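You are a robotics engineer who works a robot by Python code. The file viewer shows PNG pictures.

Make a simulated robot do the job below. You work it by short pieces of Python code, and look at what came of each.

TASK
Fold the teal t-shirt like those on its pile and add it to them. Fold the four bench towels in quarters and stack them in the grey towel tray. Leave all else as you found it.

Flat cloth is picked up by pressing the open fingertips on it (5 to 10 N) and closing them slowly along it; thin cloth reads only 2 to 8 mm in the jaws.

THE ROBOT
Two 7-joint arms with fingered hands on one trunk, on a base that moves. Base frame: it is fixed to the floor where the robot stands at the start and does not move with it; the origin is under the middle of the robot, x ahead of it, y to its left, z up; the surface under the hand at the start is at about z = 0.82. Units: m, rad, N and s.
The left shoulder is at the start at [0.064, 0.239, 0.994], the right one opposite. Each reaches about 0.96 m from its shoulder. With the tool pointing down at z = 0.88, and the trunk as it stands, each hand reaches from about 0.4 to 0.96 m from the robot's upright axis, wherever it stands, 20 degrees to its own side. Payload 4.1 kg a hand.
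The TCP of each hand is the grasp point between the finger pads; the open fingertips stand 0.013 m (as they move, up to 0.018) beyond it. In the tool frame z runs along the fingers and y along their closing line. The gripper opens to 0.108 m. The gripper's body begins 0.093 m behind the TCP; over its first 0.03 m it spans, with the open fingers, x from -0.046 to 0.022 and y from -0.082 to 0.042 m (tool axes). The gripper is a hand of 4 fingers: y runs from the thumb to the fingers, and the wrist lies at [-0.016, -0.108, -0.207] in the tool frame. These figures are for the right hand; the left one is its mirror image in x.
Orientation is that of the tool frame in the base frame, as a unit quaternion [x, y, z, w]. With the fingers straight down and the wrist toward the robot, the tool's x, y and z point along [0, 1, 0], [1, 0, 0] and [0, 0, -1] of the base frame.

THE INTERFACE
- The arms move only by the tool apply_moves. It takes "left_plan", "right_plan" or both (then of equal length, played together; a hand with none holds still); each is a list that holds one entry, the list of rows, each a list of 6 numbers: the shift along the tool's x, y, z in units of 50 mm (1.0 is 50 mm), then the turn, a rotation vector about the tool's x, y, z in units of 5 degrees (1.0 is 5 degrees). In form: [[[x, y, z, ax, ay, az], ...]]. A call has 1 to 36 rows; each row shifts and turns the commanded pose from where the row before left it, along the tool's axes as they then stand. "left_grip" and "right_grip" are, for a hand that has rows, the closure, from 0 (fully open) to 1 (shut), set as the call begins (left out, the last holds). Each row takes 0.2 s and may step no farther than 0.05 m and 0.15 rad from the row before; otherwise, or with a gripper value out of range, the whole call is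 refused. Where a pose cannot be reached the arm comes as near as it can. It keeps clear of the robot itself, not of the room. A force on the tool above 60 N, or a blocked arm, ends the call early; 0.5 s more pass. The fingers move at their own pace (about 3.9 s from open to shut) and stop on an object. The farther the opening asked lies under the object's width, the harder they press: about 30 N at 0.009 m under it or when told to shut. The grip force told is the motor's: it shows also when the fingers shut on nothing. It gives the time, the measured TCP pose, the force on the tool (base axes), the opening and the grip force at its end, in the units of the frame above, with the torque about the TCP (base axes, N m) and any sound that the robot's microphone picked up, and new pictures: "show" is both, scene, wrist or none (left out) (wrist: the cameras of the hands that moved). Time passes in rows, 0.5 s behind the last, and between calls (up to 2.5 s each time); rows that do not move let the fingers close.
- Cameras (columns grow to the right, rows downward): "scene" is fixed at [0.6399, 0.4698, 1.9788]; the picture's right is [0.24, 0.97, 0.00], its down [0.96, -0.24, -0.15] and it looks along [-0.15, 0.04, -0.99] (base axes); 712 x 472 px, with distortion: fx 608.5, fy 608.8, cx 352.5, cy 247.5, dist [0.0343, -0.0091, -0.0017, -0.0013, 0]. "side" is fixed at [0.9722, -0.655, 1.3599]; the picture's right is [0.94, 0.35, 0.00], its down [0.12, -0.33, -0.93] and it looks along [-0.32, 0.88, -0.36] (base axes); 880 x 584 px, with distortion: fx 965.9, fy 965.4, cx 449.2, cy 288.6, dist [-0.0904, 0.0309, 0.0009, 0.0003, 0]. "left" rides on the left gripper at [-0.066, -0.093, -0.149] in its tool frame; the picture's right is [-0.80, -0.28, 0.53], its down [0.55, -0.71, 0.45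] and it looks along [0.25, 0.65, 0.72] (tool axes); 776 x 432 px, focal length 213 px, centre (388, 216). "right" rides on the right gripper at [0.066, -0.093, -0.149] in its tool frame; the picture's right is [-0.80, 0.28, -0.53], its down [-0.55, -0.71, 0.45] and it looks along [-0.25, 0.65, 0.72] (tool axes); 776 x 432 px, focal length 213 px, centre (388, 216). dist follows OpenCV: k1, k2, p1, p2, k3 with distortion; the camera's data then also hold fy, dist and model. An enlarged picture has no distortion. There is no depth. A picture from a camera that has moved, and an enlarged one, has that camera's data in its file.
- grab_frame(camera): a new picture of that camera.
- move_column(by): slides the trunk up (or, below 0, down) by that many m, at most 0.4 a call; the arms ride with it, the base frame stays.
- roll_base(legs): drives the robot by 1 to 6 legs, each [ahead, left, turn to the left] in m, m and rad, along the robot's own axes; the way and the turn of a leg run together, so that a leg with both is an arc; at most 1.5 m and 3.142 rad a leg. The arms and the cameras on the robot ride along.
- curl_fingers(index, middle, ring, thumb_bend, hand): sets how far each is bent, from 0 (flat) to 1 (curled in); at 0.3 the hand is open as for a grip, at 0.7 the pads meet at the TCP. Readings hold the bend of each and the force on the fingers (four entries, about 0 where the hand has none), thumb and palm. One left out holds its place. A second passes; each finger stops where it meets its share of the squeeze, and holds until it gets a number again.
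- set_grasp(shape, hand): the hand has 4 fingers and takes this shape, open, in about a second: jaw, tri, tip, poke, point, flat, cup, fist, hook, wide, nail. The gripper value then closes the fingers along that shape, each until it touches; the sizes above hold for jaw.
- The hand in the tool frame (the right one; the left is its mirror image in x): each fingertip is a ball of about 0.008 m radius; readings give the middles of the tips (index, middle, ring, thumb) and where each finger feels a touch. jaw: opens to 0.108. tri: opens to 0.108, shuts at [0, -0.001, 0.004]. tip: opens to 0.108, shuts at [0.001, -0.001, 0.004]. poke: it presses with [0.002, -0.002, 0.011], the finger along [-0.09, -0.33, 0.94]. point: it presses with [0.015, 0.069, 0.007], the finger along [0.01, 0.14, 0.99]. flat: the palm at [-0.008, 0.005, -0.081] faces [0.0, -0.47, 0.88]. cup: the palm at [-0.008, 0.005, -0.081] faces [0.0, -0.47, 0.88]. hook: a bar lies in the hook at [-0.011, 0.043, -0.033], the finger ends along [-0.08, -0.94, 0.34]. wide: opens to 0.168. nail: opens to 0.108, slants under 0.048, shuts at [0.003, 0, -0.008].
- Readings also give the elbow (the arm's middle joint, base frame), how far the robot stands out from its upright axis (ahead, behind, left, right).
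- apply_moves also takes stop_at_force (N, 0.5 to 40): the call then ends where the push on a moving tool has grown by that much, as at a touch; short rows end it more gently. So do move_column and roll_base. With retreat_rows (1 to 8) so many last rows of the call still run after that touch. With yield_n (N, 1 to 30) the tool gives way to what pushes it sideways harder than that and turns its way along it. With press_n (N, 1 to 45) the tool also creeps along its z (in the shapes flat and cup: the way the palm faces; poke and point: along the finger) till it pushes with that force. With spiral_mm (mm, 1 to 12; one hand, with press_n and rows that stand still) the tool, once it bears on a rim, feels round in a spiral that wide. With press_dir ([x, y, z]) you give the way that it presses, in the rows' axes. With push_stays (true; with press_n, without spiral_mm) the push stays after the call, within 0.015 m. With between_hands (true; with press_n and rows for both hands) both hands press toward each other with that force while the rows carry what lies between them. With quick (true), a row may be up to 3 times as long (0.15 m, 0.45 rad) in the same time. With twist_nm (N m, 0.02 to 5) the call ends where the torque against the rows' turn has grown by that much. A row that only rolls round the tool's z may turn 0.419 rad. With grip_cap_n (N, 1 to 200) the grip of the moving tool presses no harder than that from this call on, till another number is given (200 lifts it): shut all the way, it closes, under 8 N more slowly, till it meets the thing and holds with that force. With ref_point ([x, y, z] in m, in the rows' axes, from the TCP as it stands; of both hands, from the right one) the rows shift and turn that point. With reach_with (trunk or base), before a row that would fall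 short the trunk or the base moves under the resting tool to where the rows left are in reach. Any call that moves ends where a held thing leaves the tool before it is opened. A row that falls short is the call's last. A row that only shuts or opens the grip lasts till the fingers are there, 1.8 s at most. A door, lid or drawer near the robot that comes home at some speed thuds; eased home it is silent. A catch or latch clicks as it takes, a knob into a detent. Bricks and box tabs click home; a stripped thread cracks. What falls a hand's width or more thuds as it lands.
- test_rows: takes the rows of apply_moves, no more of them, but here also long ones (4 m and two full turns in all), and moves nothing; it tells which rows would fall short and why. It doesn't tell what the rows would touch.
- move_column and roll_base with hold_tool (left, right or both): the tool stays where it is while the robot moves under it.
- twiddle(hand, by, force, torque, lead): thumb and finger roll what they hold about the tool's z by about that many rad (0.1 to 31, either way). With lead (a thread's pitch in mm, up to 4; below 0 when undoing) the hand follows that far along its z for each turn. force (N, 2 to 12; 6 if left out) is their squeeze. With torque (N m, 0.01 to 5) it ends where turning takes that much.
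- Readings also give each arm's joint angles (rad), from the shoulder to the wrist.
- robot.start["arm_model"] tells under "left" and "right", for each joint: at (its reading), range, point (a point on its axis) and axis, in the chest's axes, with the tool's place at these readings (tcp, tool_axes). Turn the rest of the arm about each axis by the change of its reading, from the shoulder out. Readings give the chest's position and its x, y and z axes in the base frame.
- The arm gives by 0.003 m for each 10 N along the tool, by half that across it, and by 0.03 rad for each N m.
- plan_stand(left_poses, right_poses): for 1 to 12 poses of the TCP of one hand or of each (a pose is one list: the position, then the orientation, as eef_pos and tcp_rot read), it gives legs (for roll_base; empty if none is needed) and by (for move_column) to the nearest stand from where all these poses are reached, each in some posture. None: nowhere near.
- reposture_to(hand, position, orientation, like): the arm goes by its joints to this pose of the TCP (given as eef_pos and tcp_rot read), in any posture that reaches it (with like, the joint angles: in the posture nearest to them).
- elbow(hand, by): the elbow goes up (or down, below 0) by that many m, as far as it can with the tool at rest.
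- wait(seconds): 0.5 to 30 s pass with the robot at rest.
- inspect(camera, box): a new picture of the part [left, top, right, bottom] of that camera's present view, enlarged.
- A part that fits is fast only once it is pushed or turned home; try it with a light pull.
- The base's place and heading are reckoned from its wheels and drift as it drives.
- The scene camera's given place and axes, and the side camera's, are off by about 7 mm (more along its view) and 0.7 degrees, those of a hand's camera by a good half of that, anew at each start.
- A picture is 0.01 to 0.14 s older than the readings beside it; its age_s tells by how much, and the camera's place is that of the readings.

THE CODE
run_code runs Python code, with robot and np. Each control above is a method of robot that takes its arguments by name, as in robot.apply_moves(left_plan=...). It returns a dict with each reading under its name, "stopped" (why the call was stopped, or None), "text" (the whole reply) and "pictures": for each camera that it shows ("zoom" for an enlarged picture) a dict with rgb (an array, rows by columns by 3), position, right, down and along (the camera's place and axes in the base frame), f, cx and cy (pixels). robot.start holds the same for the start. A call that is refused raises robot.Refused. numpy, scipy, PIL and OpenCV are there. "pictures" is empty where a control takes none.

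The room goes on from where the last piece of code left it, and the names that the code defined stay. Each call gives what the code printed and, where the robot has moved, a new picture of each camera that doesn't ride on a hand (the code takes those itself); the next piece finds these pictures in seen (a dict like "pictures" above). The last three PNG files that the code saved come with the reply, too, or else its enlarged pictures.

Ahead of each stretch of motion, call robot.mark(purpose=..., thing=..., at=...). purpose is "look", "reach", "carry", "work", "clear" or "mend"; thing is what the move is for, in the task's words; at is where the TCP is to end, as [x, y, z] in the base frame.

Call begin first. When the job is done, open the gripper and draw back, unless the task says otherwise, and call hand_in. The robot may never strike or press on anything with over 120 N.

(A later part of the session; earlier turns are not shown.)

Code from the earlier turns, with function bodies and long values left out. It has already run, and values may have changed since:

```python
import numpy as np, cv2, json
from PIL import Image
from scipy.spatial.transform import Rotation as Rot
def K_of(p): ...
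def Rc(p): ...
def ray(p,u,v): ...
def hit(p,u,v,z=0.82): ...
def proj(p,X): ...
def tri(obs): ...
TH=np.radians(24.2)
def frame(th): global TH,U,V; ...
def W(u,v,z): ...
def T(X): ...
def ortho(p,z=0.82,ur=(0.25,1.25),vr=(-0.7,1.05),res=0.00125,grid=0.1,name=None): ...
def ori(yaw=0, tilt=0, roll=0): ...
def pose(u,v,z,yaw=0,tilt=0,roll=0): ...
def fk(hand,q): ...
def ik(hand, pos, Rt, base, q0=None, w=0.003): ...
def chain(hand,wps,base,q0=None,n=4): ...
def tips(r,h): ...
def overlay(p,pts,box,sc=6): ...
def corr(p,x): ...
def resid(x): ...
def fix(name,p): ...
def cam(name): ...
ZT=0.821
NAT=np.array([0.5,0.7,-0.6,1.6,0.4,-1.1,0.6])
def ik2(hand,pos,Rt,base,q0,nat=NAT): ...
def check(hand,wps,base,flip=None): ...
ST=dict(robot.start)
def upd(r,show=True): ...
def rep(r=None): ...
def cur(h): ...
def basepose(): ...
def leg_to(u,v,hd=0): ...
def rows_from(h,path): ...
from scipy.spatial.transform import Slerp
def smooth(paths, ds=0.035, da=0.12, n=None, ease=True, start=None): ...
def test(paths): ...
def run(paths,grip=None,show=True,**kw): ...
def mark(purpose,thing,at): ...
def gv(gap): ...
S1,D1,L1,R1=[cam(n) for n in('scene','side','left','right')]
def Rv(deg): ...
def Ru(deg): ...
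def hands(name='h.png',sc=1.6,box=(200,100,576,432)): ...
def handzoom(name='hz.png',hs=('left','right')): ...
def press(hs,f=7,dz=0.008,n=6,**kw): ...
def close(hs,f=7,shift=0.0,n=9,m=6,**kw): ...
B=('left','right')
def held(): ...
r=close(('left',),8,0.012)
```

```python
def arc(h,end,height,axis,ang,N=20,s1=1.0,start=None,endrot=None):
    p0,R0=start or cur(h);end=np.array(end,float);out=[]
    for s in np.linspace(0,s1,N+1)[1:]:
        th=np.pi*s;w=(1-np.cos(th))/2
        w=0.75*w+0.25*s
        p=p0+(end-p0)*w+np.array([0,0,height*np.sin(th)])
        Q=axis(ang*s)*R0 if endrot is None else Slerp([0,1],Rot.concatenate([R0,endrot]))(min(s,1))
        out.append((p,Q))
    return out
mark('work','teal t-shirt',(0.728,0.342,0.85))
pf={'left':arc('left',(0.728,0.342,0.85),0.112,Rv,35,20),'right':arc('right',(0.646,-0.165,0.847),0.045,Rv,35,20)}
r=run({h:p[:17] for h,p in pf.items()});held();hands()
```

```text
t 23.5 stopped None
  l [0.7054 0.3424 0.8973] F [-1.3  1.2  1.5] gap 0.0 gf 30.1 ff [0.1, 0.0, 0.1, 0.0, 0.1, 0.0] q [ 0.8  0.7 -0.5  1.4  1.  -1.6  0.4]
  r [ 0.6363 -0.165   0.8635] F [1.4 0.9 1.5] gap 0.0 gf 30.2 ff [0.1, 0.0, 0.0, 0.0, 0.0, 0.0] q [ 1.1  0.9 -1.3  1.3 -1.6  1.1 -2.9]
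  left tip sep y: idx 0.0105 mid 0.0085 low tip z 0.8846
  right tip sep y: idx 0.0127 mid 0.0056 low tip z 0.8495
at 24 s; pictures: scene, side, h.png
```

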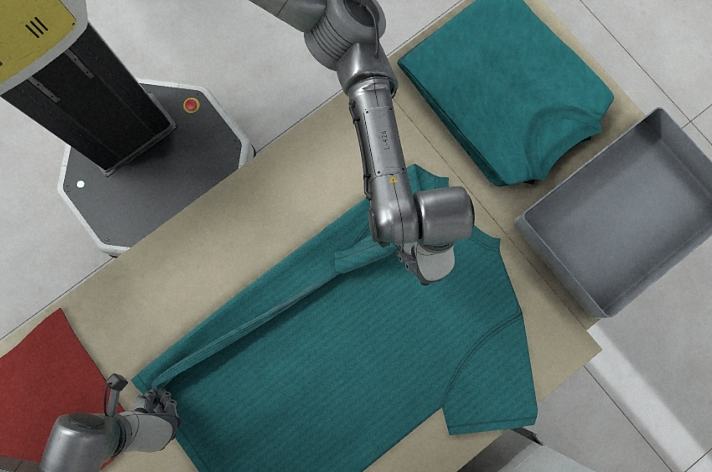

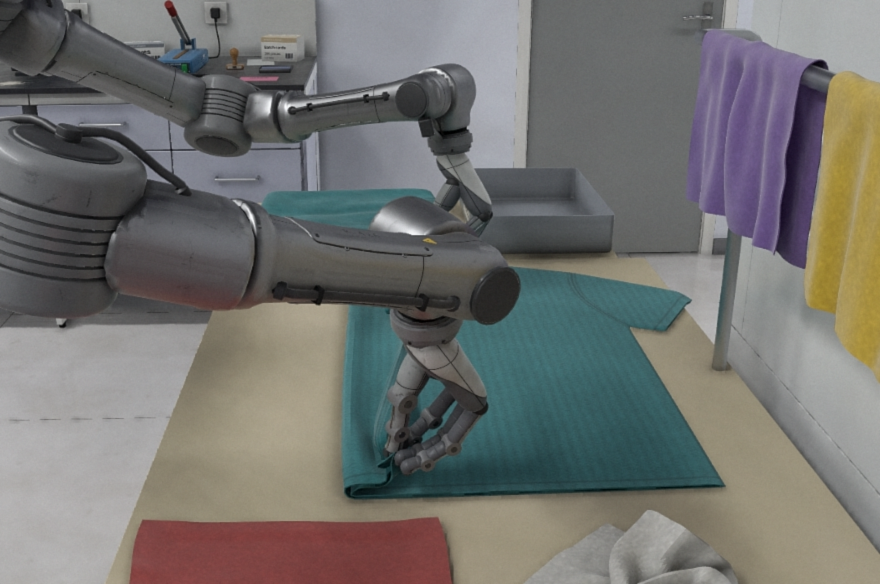

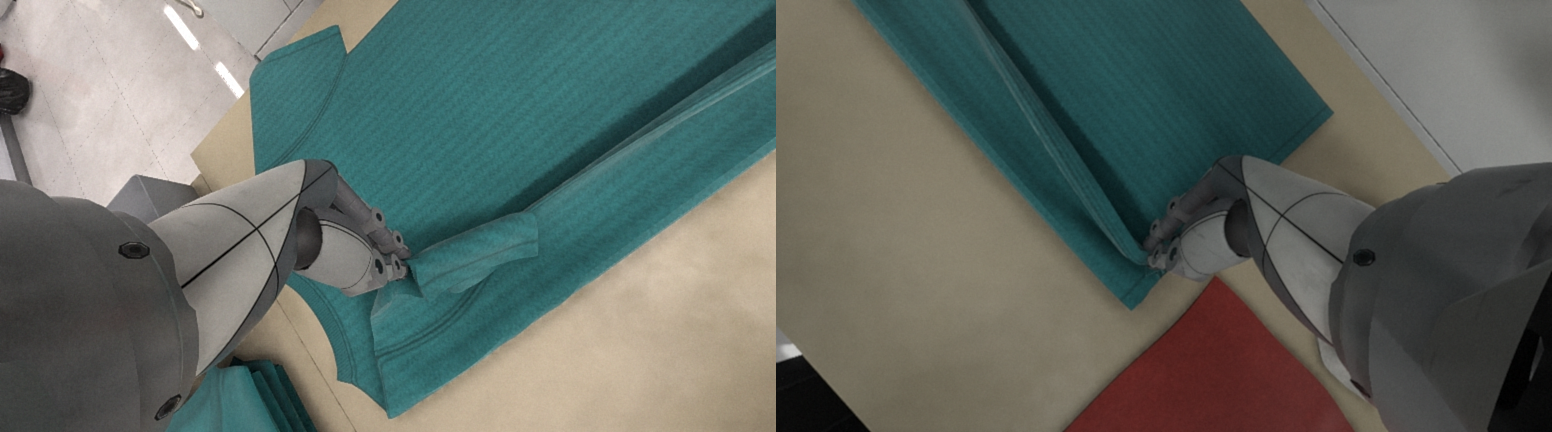

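```python
def top(name='o.png',z=0.828,ur=(0.35,1.1),vr=(-0.3,0.6),res=0.0009,c='scene',grid=0.05):
    p=cam(c);ortho(p,z=z,ur=ur,vr=vr,res=res,grid=grid,name=name);return p
top()
robot.inspect(camera='side',box=[320,400,500,520])
robot.inspect(camera='left',box=[340,170,600,400])
```

```text
at 24 s; pictures: o.png
```

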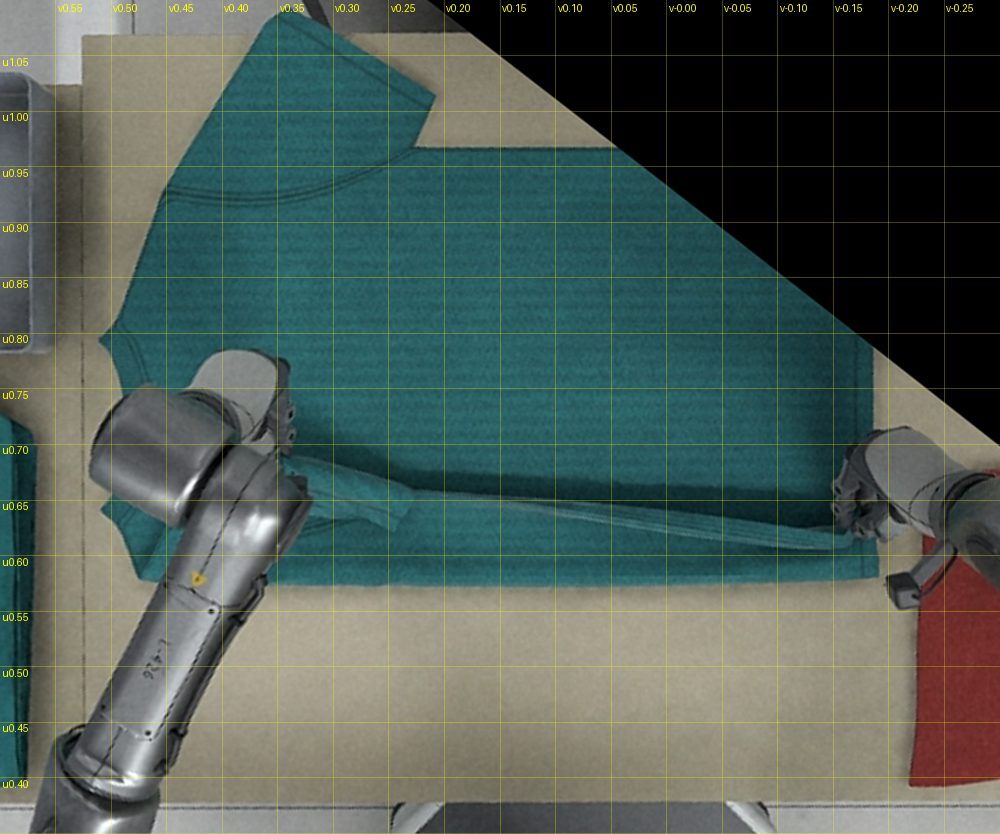

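```python
RL,RR=Rv(35)*ori(-10),Rv(32)*ori(20)
pa=smooth({'left':[((0.727,0.342,0.872),RL),((0.738,0.342,0.85),RL)],'right':[((0.647,-0.166,0.855),RR),((0.653,-0.166,0.847),RR)]},n=4)
run(pa)
mark('clear','teal t-shirt',(0.83,0.335,0.93))
pl=[((0.742,0.342,0.853),RL)]*1
pa=smooth({'left':[((0.745,0.342,0.853),RL)],'right':[((0.660,-0.166,0.851),RR)]},n=4)
pb=smooth({'left':[((0.80,0.34,0.862),Rv(15)*ori(-10)),((0.83,0.335,0.93),Rv(0)*ori(-10))],'right':[((0.71,-0.166,0.86),Rv(15)*ori(20)),((0.75,-0.166,0.93),Rv(0)*ori(10))]},ds=0.02,start={h:pa[h][-1] for h in B})
pa={h:pa[h]+pb[h] for h in B}
t=test(pa)
if 'every row' in t['text']:
    run(pa,grip={'left':gv(0.034),'right':gv(0.034)});top();hands()
```

```text
t 25.6 stopped None
  l [0.7381 0.3425 0.85  ] F [-0.4  1.3  1. ] gap 0.0 gf 30.3 ff [0.1, 0.0, 0.0, 0.0, 0.0, 0.0] q [ 0.9  0.6 -0.6  0.9  1.  -1.5  0.2]
  r [ 0.6526 -0.1665  0.8468] F [-0.  -0.8  3. ] gap 0.0 gf 30.1 ff [0.1, 0.0, 0.1, 0.0, 0.1, 0.0] q [ 1.1  0.8 -1.3  1.1 -1.5  1.1 -3. ]
TEST 13 every row is in reach
left fingertips at the last pose, as now bent (base frame): [[0.626, 0.636, 0.925], [0.618, 0.654, 0.926], [0.614, 0.671, 0.93], [0.613, 0.642, 0.926]]
right fingertips at the last pose, as now bent (base frame): [[0.753, 0.169, 0.925], [0.759, 0.147, 0.928], [0.767, 0.133, 0.929], [0.748, 0.155, 0.927]]
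t 29.4 stopped None
  l [0.829 0.335 0.93 ] F [0.2 0.5 1.7] gap 0.0343 gf 0.0 ff [0.0, 0.0, 0.1, 0.0, 0.1, 0.1] q [ 0.8  0.6 -0.5  1.3  0.7 -1.2  0.3]
  r [ 0.7497 -0.1666  0.9304] F [-0.   1.9 -0.1] gap 0.0367 gf 0.0 ff [0.0, 0.0, 0.0, 0.0, 0.1, 0.0] q [ 1.2  0.9 -1.3  1.4 -2.1  0.8 -2.4]
at 29 s; pictures: scene, side, o.png, h.png
```

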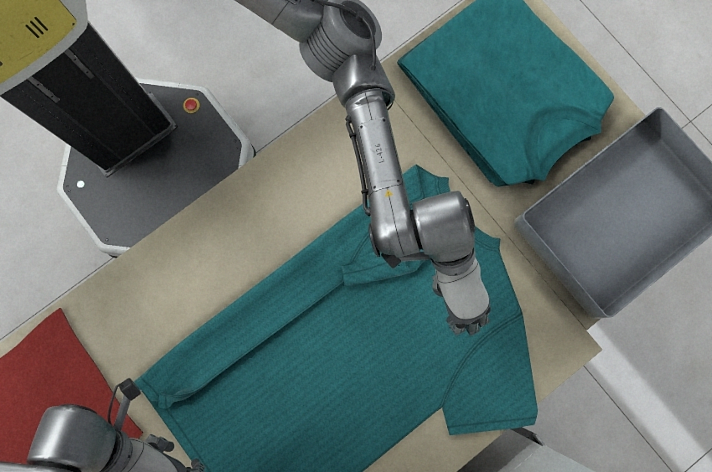

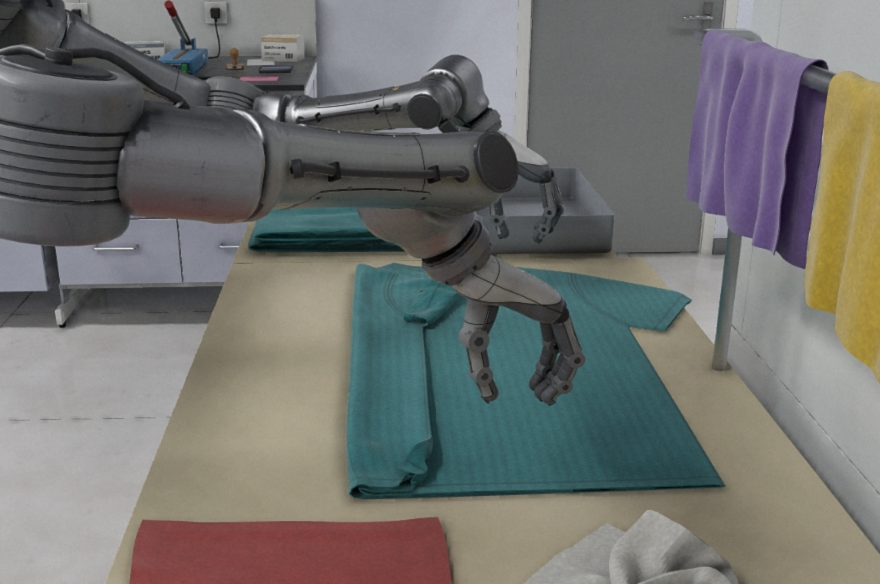

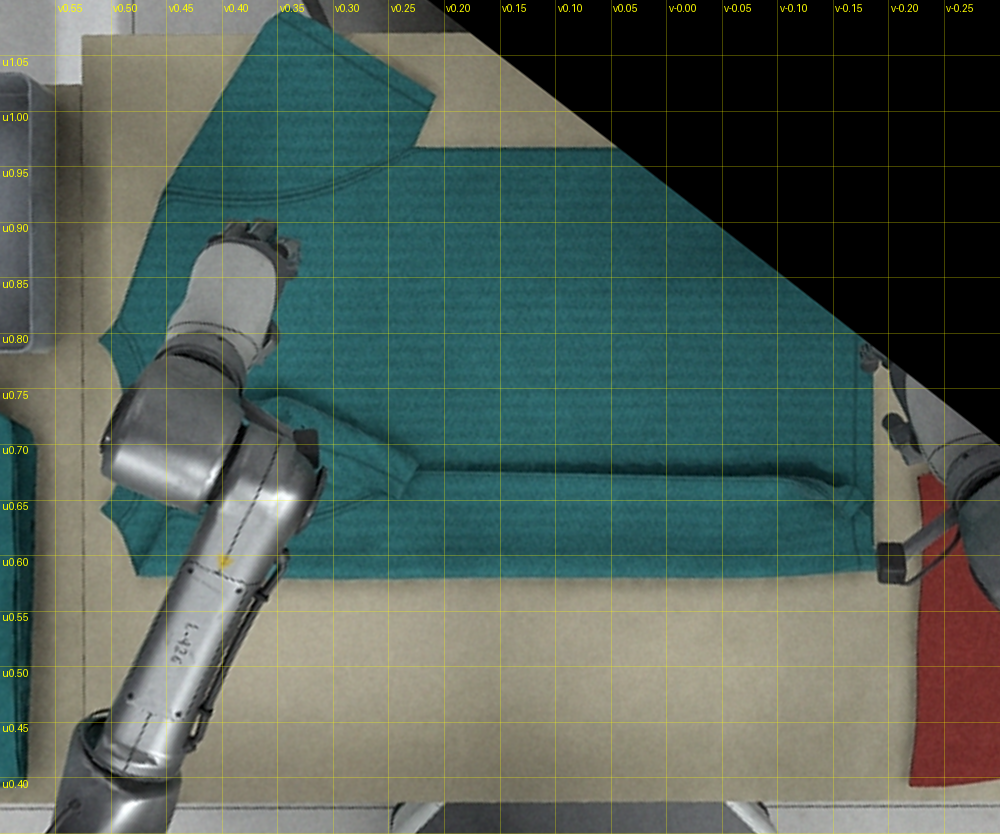

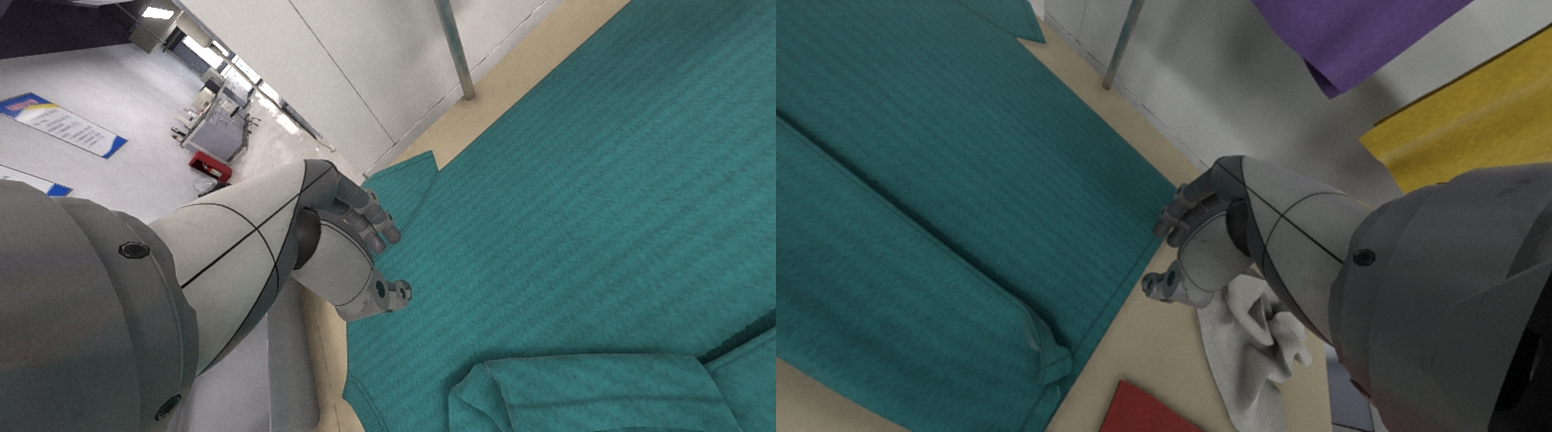

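```python
robot.inspect(camera='side',box=[330,410,480,510])
robot.inspect(camera='side',box=[340,250,490,350])
robot.inspect(camera='left',box=[420,300,776,432])
```

```text
at 29 s; pictures: 072_zoom.png, 073_zoom.png, 074_zoom.png
```

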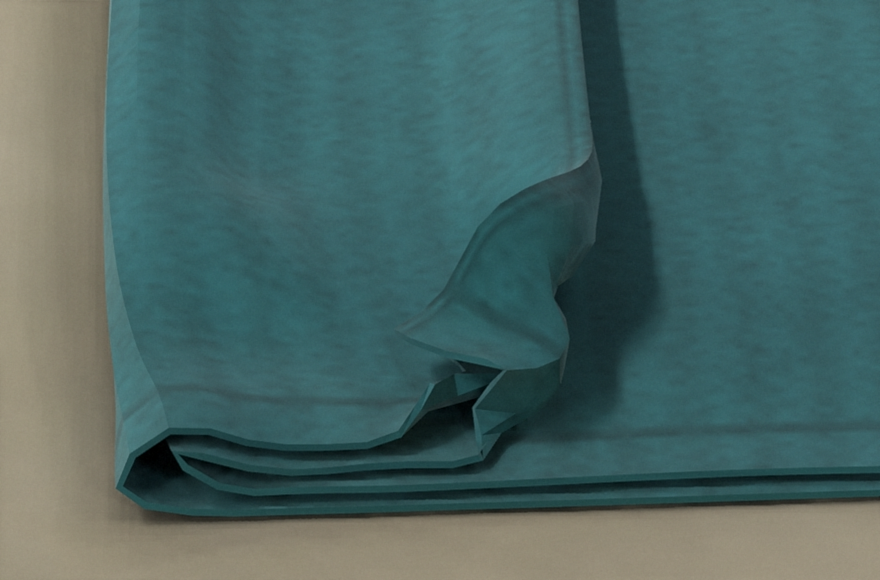

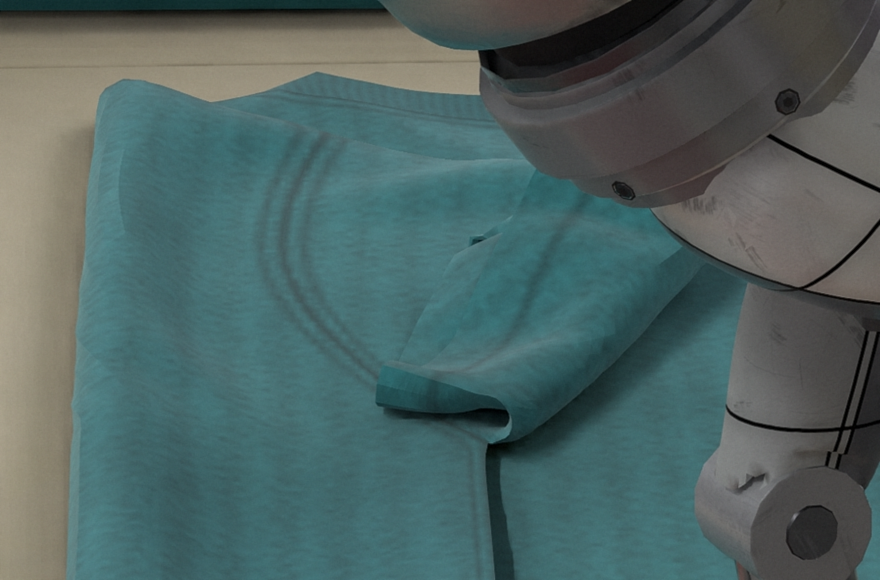

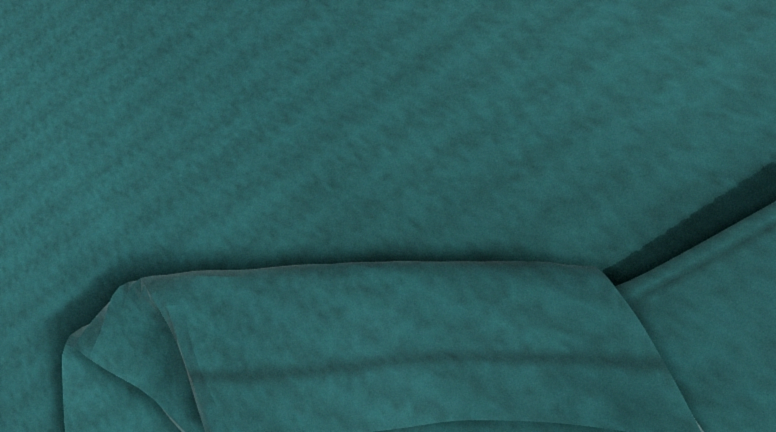

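```python
for b in [(0.2,0.03,0,1.262),(0.22,0.05,0,1.262),(0.24,0.05,0,1.262)]:
    print(b);print('  L',check('left',[(1.035,0.296,0.835,-29,0),(0.86,0.3,0.98,-20,15),(0.69,0.3,0.855,-20,33)],b))
    print('  R',check('right',[(0.948,-0.168,0.835,-15,0),(0.86,-0.168,0.9,-10,15),(0.78,-0.168,0.85,-5,33)],b))
L2,R2=cam('left'),cam('right')
print('rail left end',[ (T(a),e) for a,e in [tri([(R1,435,60),(D1,712,36)])]])
print('post foot',T(hit(D1,720,368,ZT)),T(hit(R2,332,88,ZT)))
print('purple front lower left',[ (T(a),e) for a,e in [tri([(R1,398.5,148.5),(D1,687,200)])]])
print('purple front lower right',[ (T(a),e) for a,e in [tri([(R2,555,98),(D1,775,253)])]])
print('yellow lower left',[ (T(a),e) for a,e in [tri([(R2,584,136),(D1,806,296)])]])
# table feet seen earlier from the left hand camera at the sleeve
pl=fix('left',dict(position=W(0.4102,0.3453,0.8474)+ori(-10).apply([-0.066,-0.093,-0.149]),right=ori(-10).apply([-0.80,-0.28,0.53]),down=ori(-10).apply([0.55,-0.71,0.45]),along=ori(-10).apply([0.25,0.65,0.72]),f=213,cx=388,cy=216))
print('feet',T(hit(pl,408,402,0.04)),T(hit(pl,377,405,0.06)),T(hit(pl,733,155,0.04)))
```

```text
(0.2, 0.03, 0, 1.262)
  L 0.000 [0.9, 0.4, -0.6, 0.8, 1.0, -0.9, -0.3] | 0.000 [0.4, 0.9, -0.5, 2.0, 0.6, -1.0, 0.5] | 0.000 [-0.3, 0.6, -0.4, 2.2, 0.1, -0.4, 0.4]
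  R 0.000 [0.8, 0.5, -0.5, 1.3, -2.8, 1.3, -2.4] | 0.000 [0.8, 0.9, -1.0, 1.9, -2.8, 1.3, -1.8] | 0.013 [1.7, 0.3, -2.5, 2.0, -2.8, 1.6, -0.2]
(0.22, 0.05, 0, 1.262)
  L 0.000 [0.9, 0.5, -0.6, 1.0, 0.9, -0.9, -0.2] | 0.000 [0.4, 0.9, -0.5, 2.1, 0.5, -1.1, 0.6] | 0.000 [-0.3, 0.6, -0.4, 2.2, 0.0, -0.5, 0.4]
  R 0.000 [0.7, 0.6, -0.5, 1.4, -2.8, 1.3, -2.4] | 0.000 [0.8, 0.9, -0.9, 1.9, -2.8, 1.3, -1.8] | 0.019 [1.6, 0.3, -2.5, 2.0, -2.8, 1.7, -0.2]
(0.24, 0.05, 0, 1.262)
  L 0.000 [0.8, 0.5, -0.6, 1.1, 0.9, -0.9, -0.1] | 0.000 [0.4, 0.9, -0.5, 2.2, 0.5, -1.1, 0.6] | 0.000 [-0.4, 0.6, -0.4, 2.2, -0.0, -0.4, 0.4]
  R 0.000 [0.7, 0.6, -0.5, 1.4, -2.8, 1.3, -2.3] | 0.000 [0.8, 1.0, -1.0, 2.0, -2.8, 1.3, -1.7] | 0.019 [1.6, 0.3, -2.5, 2.1, -2.8, 1.7, -0.2]
rail left end [(array([0.9982, 0.0884, 1.2442]), array([0.0037, 0.0037]))]
post foot [1.0564 0.0947 0.821 ] [1.0578 0.085  0.821 ]
purple front lower left [(array([0.9706, 0.0369, 1.0637]), array([0.002, 0.002]))]
purple front lower right [(array([ 0.9755, -0.2042,  1.0745]), array([0.0051, 0.0051]))]
yellow lower left [(array([ 0.98 , -0.268,  1.065]), array([0.0019, 0.0019]))]
feet [0.4072 0.8291 0.04  ] [0.4556 0.9523 0.06  ] [ 0.4347 -0.5286  0.04  ]
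at 29 s; pictures: none, as the robot has not moved
```

```python
b=basepose();tgt=(0.748,-0.19,0.93);Rt=ori(-15)
q1,e,el=ik2('right',W(*tgt),Rt,b,NAT.copy());q0=np.array(ST['right_joint angles']);print(q0,q1,e,el)
Rb=Rot.from_euler('z',TH+np.radians(b[2])).as_matrix();ob=W(b[0],b[1],b[3])
for s in np.linspace(0,1,11):
    a,Rm,pts=fk('right',q0*(1-s)+q1*s);print(round(s,1),T(Rb@a+ob),T(Rb@(a+Rm@np.array([0.066,-0.093,-0.149]))+ob))
b2=(0.22,0.05,0,1.262)
print(check('right',[(0.948,-0.168,0.835,-15,0),(0.86,-0.168,0.9,-10,15),(0.78,-0.168,0.85,-5,33)],b2,flip=False))
for y in (10,25,40): print(y,check('right',[(0.948,-0.168,0.835,y,0),(0.86,-0.168,0.9,y,15),(0.78,-0.168,0.85,y,33)],b2,flip=True))
```

```text
[ 1.204  0.934 -1.288  1.417 -2.073  0.85  -2.4  ] [ 0.692   0.4812 -0.5795  1.6277  0.2623 -1.5424  0.9663] 1.6459402388951775e-05 [ 0.3661 -0.3417  1.0196]
0.0 [ 0.7436 -0.1659  0.9361] [ 0.6392 -0.1182  1.0845]
0.1 [ 0.7308 -0.0442  0.9841] [ 0.6457 -0.075   1.1485]
0.2 [0.7299 0.0327 1.0706] [ 0.663  -0.0762  1.208 ]
0.3 [0.7476 0.0524 1.1651] [ 0.6866 -0.1097  1.2373]
0.4 [0.7813 0.0202 1.2357] [ 0.7062 -0.1514  1.2263]
0.5 [ 0.8203 -0.0443  1.2601] [ 0.7125 -0.178   1.1847]
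0.6 [ 0.8506 -0.1156  1.2336] [ 0.7037 -0.1782  1.135 ]
0.7 [ 0.8605 -0.1722  1.1673] [ 0.6867 -0.1567  1.0983]
0.8 [ 0.8448 -0.2025  1.0819] [ 0.6725 -0.1283  1.0828]
0.9 [ 0.8053 -0.206   0.9979] [ 0.6688 -0.1079  1.0814]
1.0 [ 0.748 -0.19   0.93 ] [ 0.6752 -0.1022  1.079 ]
0.000 [0.6, 0.4, -0.6, 1.5, 0.2, -1.3, 1.0] | 0.000 [0.3, 0.5, -0.6, 2.0, -0.1, -1.4, 1.0] | 0.000 [-0.1, 0.3, -0.5, 2.0, -0.7, -0.8, 1.0]
10 0.000 [0.7, 0.6, -0.5, 1.3, -2.4, 1.0, -2.9] | 0.000 [0.5, 0.8, -0.5, 1.9, -2.6, 1.0, -2.5] | 0.002 [-0.1, 0.5, -0.1, 2.0, -2.8, 0.6, -3.0]
25 0.002 [1.1, 0.9, -1.5, 1.2, -1.7, 0.5, -3.0] | 0.000 [0.5, 0.9, -0.6, 1.7, -2.3, 0.8, -2.9] | 0.000 [0.1, 0.9, -0.5, 2.0, -2.8, 0.4, -2.5]
40 0.034 [1.4, 0.9, -1.9, 1.2, -1.6, 0.2, -3.0] | 0.000 [1.4, 1.1, -1.9, 1.7, -2.4, 0.1, -2.2] | 0.000 [0.4, 1.2, -0.9, 1.8, -2.8, 0.0, -2.4]
at 29 s; pictures: none, as the robot has not moved
```

```python
mark('reach','teal t-shirt',(0.948,-0.168,0.84))
try:
    r=upd(robot.reposture_to(hand='right',position=[float(a) for a in W(*tgt)],orientation=[float(a) for a in Rt.as_quat()],like=[float(a) for a in q1]));print(r['text'][:200])
except robot.Refused as e: print('refused',e)
```

```text
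t 34.4 stopped None
  l [0.8291 0.3354 0.9298] F [0.9 1.5 2.1] gap 0.0343 gf 0.0 ff [0.1, 0.0, 0.1, 0.0, 0.1, 0.1] q [ 0.8  0.6 -0.5  1.3  0.7 -1.2  0.3]
  r [ 0.748  -0.1898  0.9302] F [ 0.9 -0.5 -0.1] gap 0.0364 gf 0.0 ff [0.1, 0.1, 0.1, 0.1, 0.0, 0.0] q [ 0.7  0.5 -0.6  1.7  0.3 -1.6  1. ]
clock: 34.4
left_eef_pos: [0.6187, 0.6458, 0.9298]
left_tcp_rot: [0.614, 0.789, -0.002, 0.0]
left_contact_force: [0.2, 1.7, 2.1]
left_wrist_torque: [-0.19, 0.35, -0.13]
left_finger_gap: 0.0343
left_gr
at 34 s; pictures: scene, side
```

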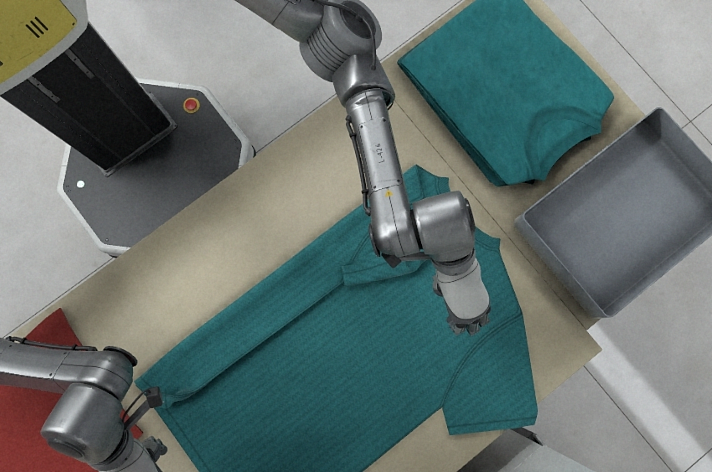

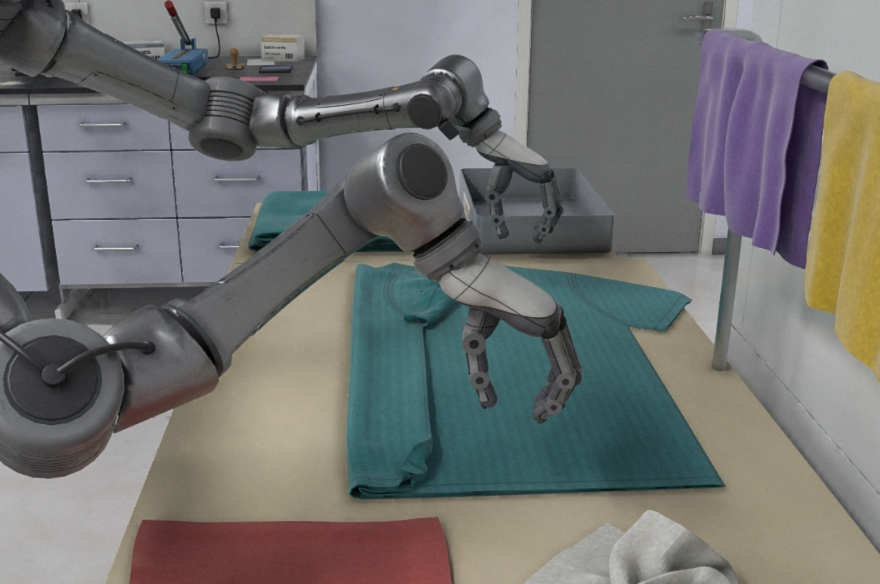

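```python
r=upd(robot.roll_base(legs=[leg_to(0.21,0.04,0)]));print(basepose())
def multi(name='m.png',z=0.826,ur=(0.5,1.15),vr=(-0.35,0.6),res=0.0012,cs=('scene','side','left','right'),grid=0.05):
    ps={c:cam(c) for c in cs};ims=[ortho(ps[c],z=z,ur=ur,vr=vr,res=res,grid=grid) for c in cs]
    w,h=ims[0].size;nc=2 if len(cs)>1 else 1;M=Image.new('RGB',(w*nc,h*((len(cs)+1)//2)))
    for i,I in enumerate(ims):M.paste(I,(w*(i%2),h*(i//2)))
    M.save(name);return ps
ps=multi()
```

```text
t 36.3 stopped None
  l [1.0157 0.346  0.9315] F [1.3 0.1 1. ] gap 0.0343 gf 0.1 ff [0.0, 0.0, 0.1, 0.0, 0.0, 0.0] q [ 0.8  0.6 -0.5  1.3  0.7 -1.2  0.3]
  r [ 0.9336 -0.1794  0.9318] F [1.4 1.1 0.8] gap 0.0364 gf 0.1 ff [0.0, 0.0, 0.0, 0.0, 0.1, 0.0] q [ 0.7  0.5 -0.6  1.7  0.3 -1.6  1. ]
(np.float64(0.209958506849021), np.float64(0.04246499030648186), np.float64(-0.25036416353158913), 1.2617)
at 36 s; pictures: scene, side, m.png
```

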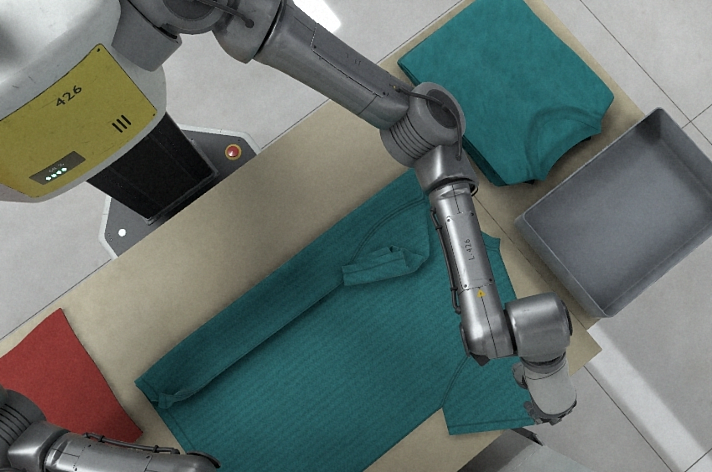

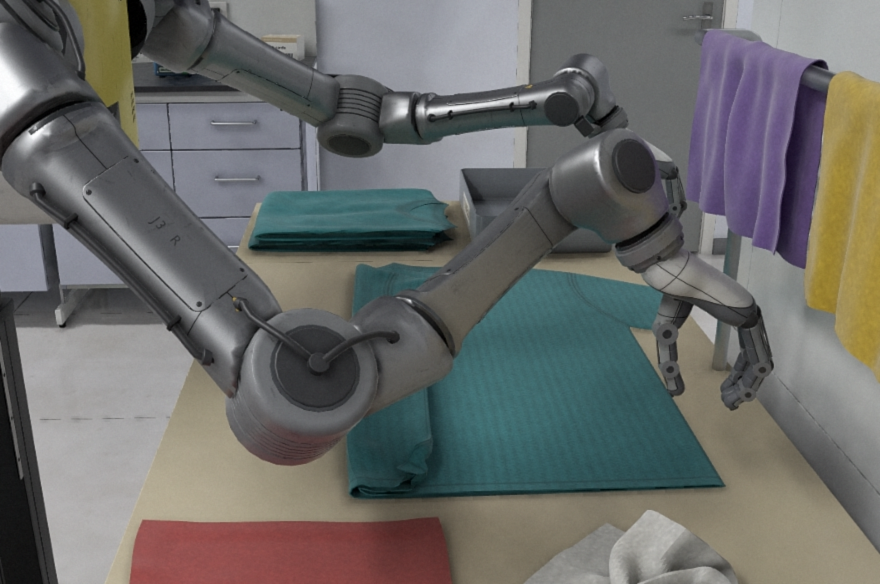

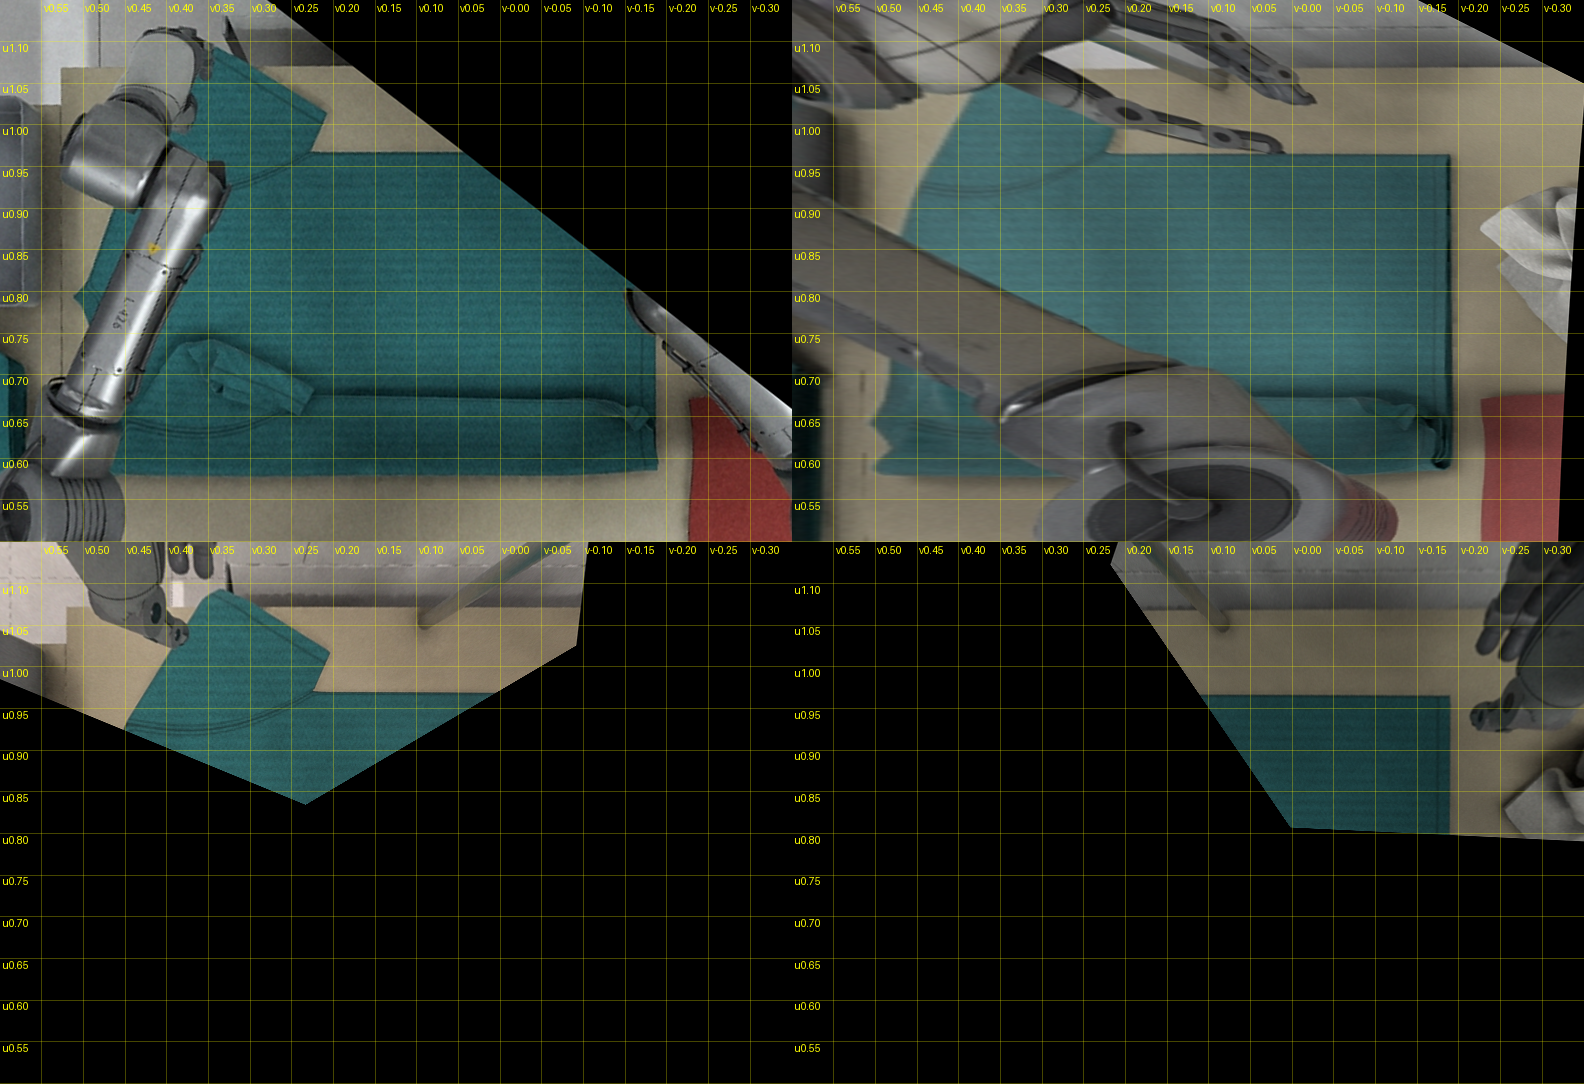

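```python
def rep(r=None):
    r=r or ST
    print('t',r.get('clock'),'stopped',r.get('stopped'))
    for h in('left','right'):
        t=np.array(ST[h+'_fingertips'])
        print(' ',h[0],np.round(T(ST[h+'_eef_pos']),4),'F',np.round(T(ST[h+'_contact_force']),1),'gap',ST[h+'_finger_gap'],'sep %.4f %.4f'%(t[0,1]-t[3,1],t[1,1]-t[3,1]),'lowtip %.4f'%(tips(ST,h)[:,2].min()-0.008),'elb',np.round(T(ST[h+'_elbow']),2),'q',np.round(ST[h+'_joint angles'],1))
mark('reach','teal t-shirt',(1.038,0.293,0.836))
pa=smooth({'left':[((1.035,0.30,0.875),ori(-27)),((1.038,0.293,0.843),ori(-29))],'right':[((0.944,-0.167,0.875),ori(-15)),((0.946,-0.165,0.843),ori(-15))]},ds=0.025)
run(pa,grip={'left':gv(0.025),'right':gv(0.025)})
r=press(B,8,0.008,n=7)
handzoom()
```

```text
t 38.6 stopped None
  l [1.0398 0.2923 0.8418] F [ 1.7 -0.3  1.9] gap 0.025 sep 0.0404 0.0404 lowtip 0.8296 elb [0.61 0.39 1.08] q [ 0.9  0.5 -0.6  0.9  1.  -0.9 -0.2]
  r [ 0.9481 -0.1653  0.8412] F [ 0.2 -0.3  0.8] gap 0.0224 sep 0.0407 0.0413 lowtip 0.8283 elb [ 0.54 -0.31  0.99] q [ 0.6  0.4 -0.6  1.5  0.2 -1.4  1. ]
t 40.5 stopped None
  l [1.0393 0.2912 0.8358] F [ 0.  -1.7  8.2] gap 0.0239 sep 0.0390 0.0404 lowtip 0.8228 elb [0.61 0.39 1.08] q [ 0.9  0.5 -0.6  0.9  1.  -0.9 -0.2]
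  r [ 0.9474 -0.1653  0.8342] F [0.2 0.2 6.1] gap 0.0242 sep 0.0407 0.0413 lowtip 0.8213 elb [ 0.54 -0.31  0.99] q [ 0.6  0.4 -0.6  1.4  0.2 -1.3  1. ]
at 41 s; pictures: scene, side, hz.png
```

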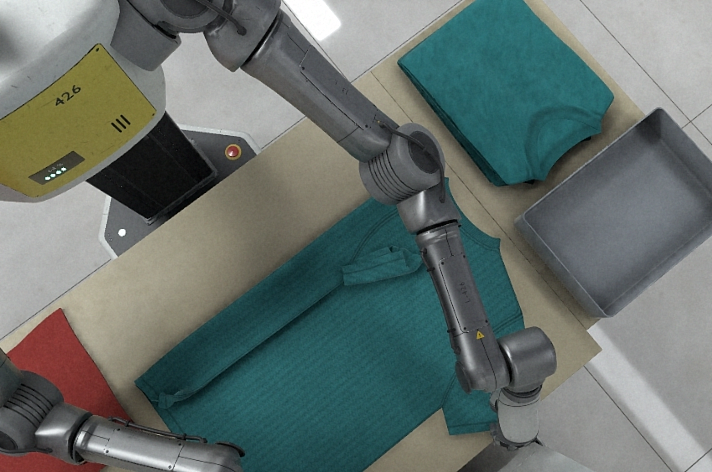

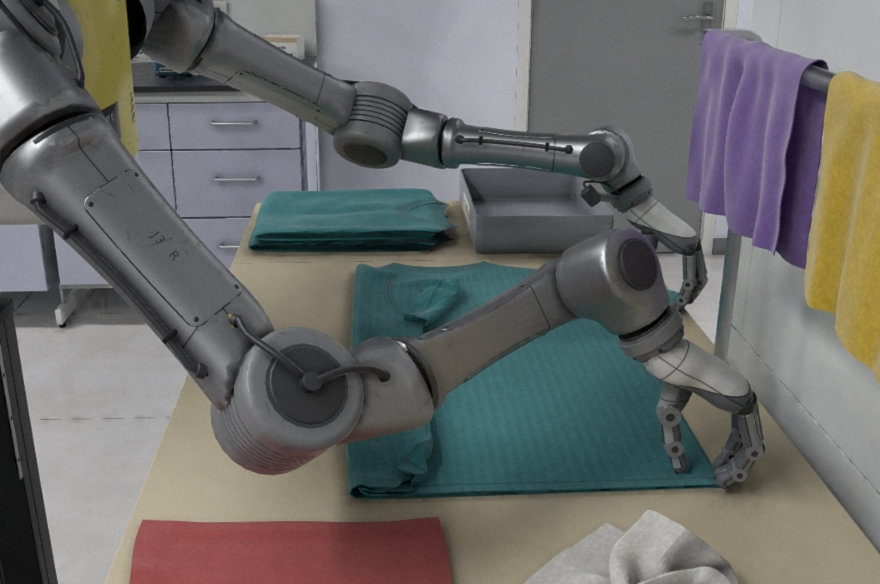

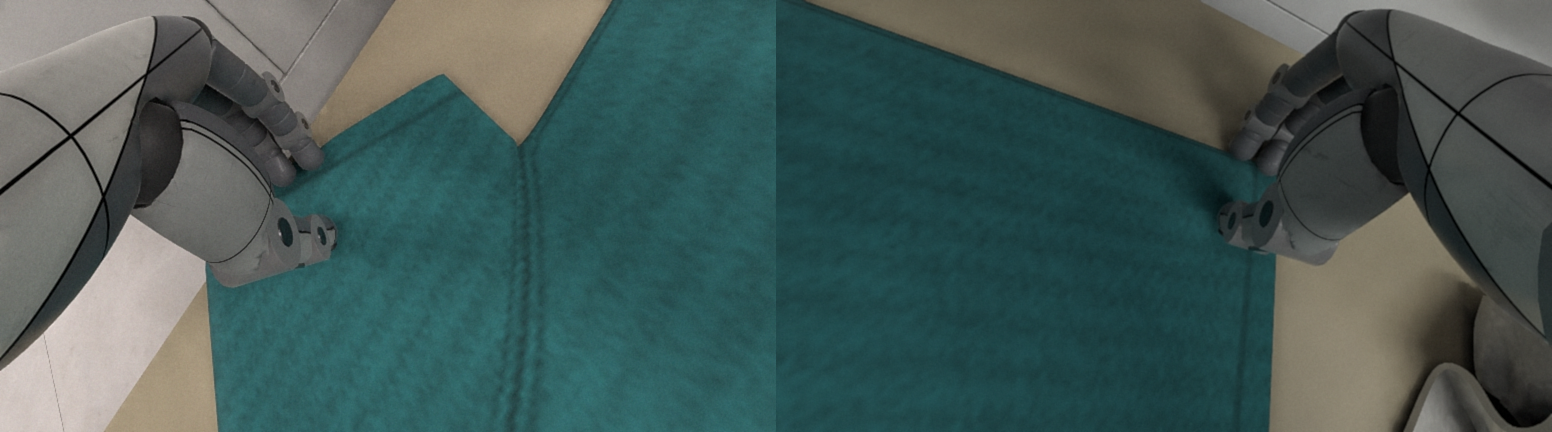

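```python
mark('work','teal t-shirt',(1.03,0.297,0.836))
r=close(B,8,-0.012,n=8,m=5)
def pinchzoom(name='pz.png',hs=('left','right'),extra=None):
    ims=[]
    for h in hs:
        box=[345,195,485,315] if h=='left' else [291,195,431,315]
        ims.append(Image.fromarray(robot.inspect(camera=h,box=box)['pictures']['zoom']['rgb']))
    if extra: ims.append(Image.fromarray(robot.inspect(camera=extra[0],box=extra[1])['pictures']['zoom']['rgb']))
    M=Image.new('RGB',(sum(i.width for i in ims),max(i.height for i in ims)));x=0
    for I in ims:M.paste(I,(x,0));x+=I.width
    M.save(name)
pinchzoom(extra=('side',[630,420,780,520]))
```

```text
t 42.7 stopped None
  l [1.029  0.2982 0.8357] F [0.  0.1 8.2] gap 0.0 sep 0.0118 0.0065 lowtip 0.8226 elb [0.6  0.4  1.07] q [ 0.9  0.5 -0.6  1.   0.9 -0.9 -0.2]
  r [ 0.9362 -0.1624  0.8347] F [2.3 1.3 5.6] gap 0.0 sep 0.0059 0.0067 lowtip 0.8208 elb [ 0.53 -0.31  0.99] q [ 0.6  0.4 -0.6  1.5  0.2 -1.4  1. ]
at 43 s; pictures: scene, side
```

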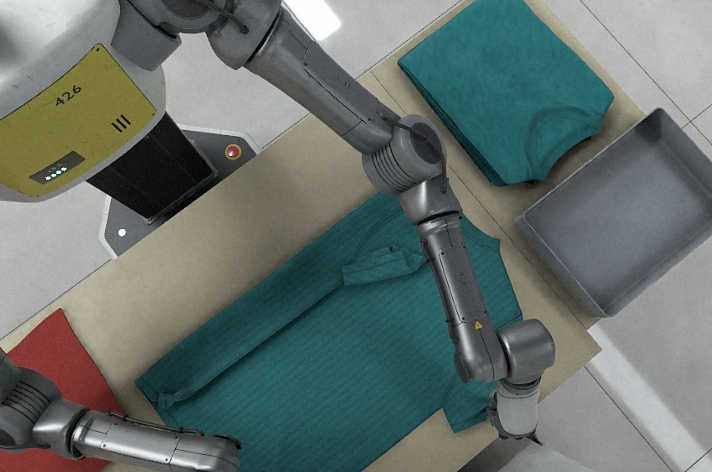

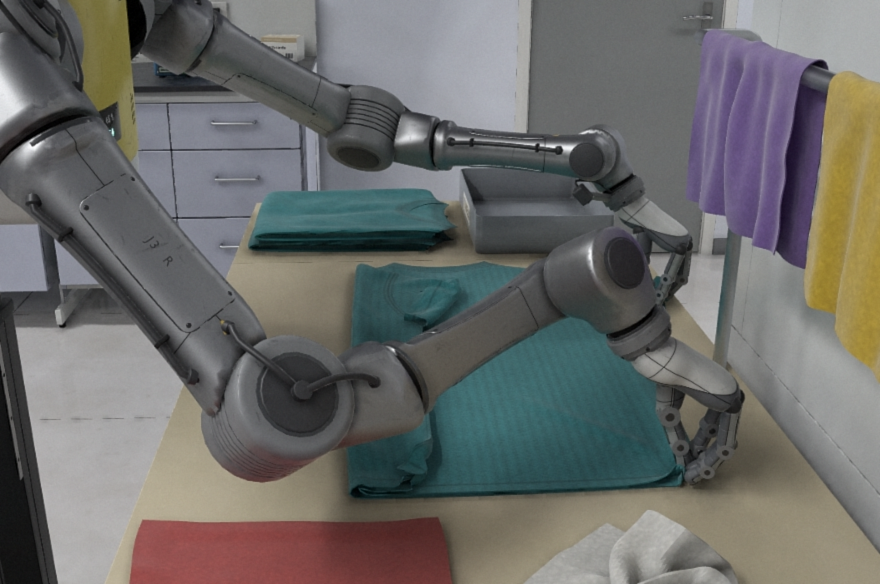

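View /workdir/runs/start0/pz.png

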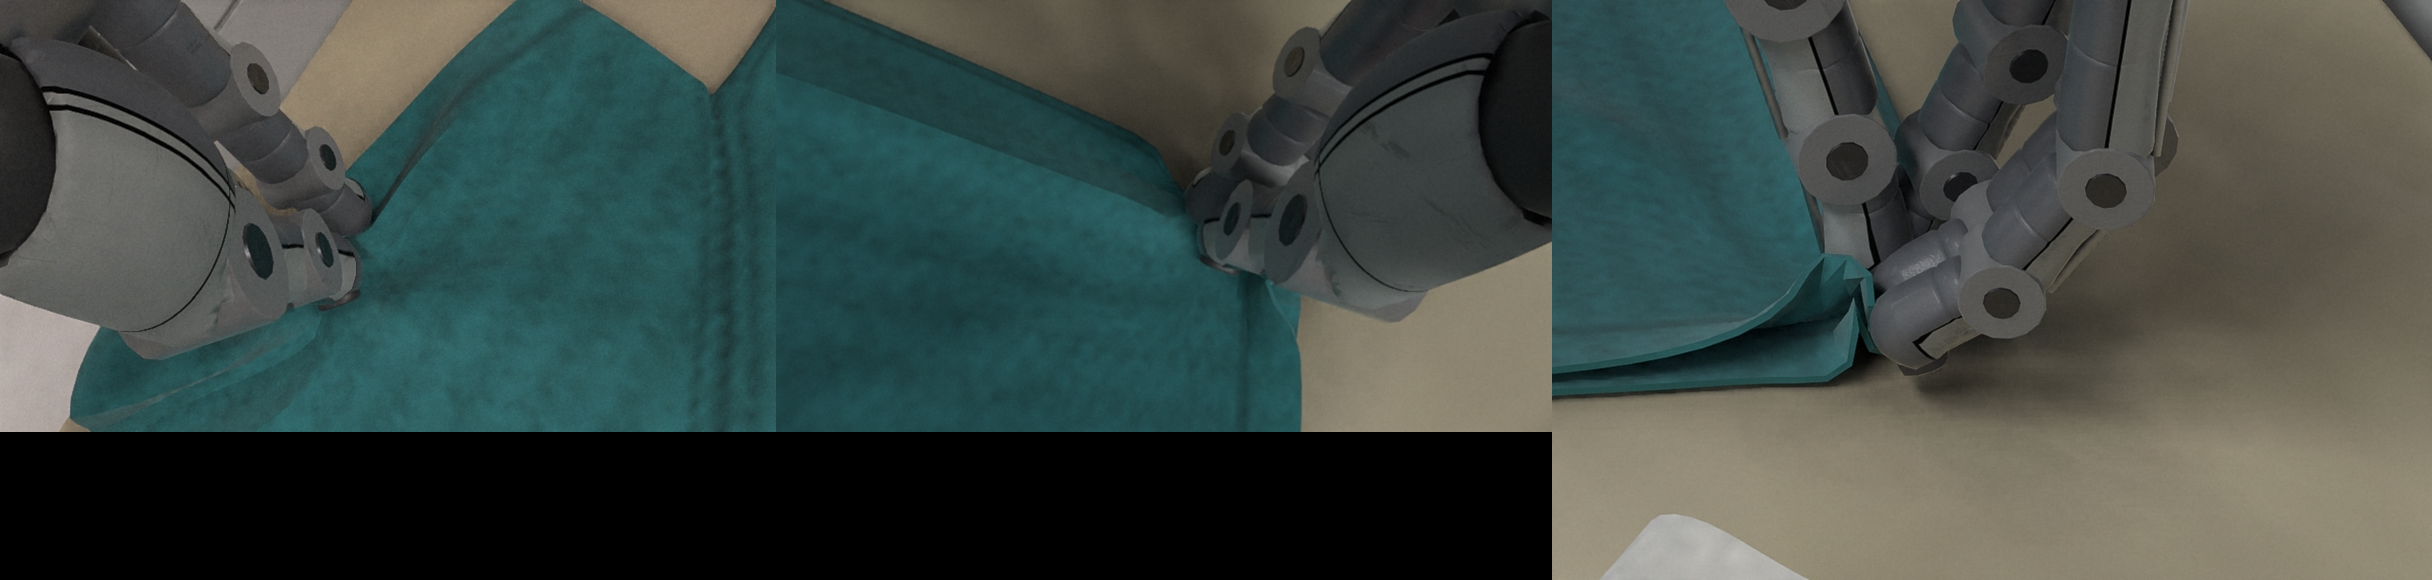

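```python
pf={'left':arc('left',(0.683,0.298,0.866),0.125,Rv,-38,22),'right':arc('right',(0.776,-0.164,0.848),0.058,Rv,-38,22)}
t=test(pf)
if 'every row' in t['text']:
    mark('work','teal t-shirt',(0.683,0.298,0.866))
    r=run(pf);top();hands()
```

```text
TEST 22 every row is in reach
left fingertips at the last pose, as now bent (base frame): [[0.507, 0.543, 0.858], [0.501, 0.565, 0.864], [0.498, 0.578, 0.871], [0.496, 0.553, 0.855]]
right fingertips at the last pose, as now bent (base frame): [[0.776, 0.179, 0.843], [0.78, 0.164, 0.84], [0.781, 0.143, 0.84], [0.772, 0.171, 0.839]]
t 48.4 stopped None
  l [0.6828 0.2983 0.8637] F [ 1.3 -1.9  3.5] gap 0.0 sep 0.0101 0.0035 lowtip 0.8504 elb [0.16 0.46 0.94] q [-0.4  0.5 -0.4  2.2 -0.1 -0.5  0.1]
  r [ 0.7756 -0.1636  0.8443] F [-1.6  0.2 -0.5] gap 0.0 sep 0.0061 0.0069 lowtip 0.8302 elb [ 0.3  -0.36  0.91] q [ 0.   0.5 -0.7  1.9 -0.9 -1.   1.6]
at 49 s; pictures: scene, side, o.png, h.png
```

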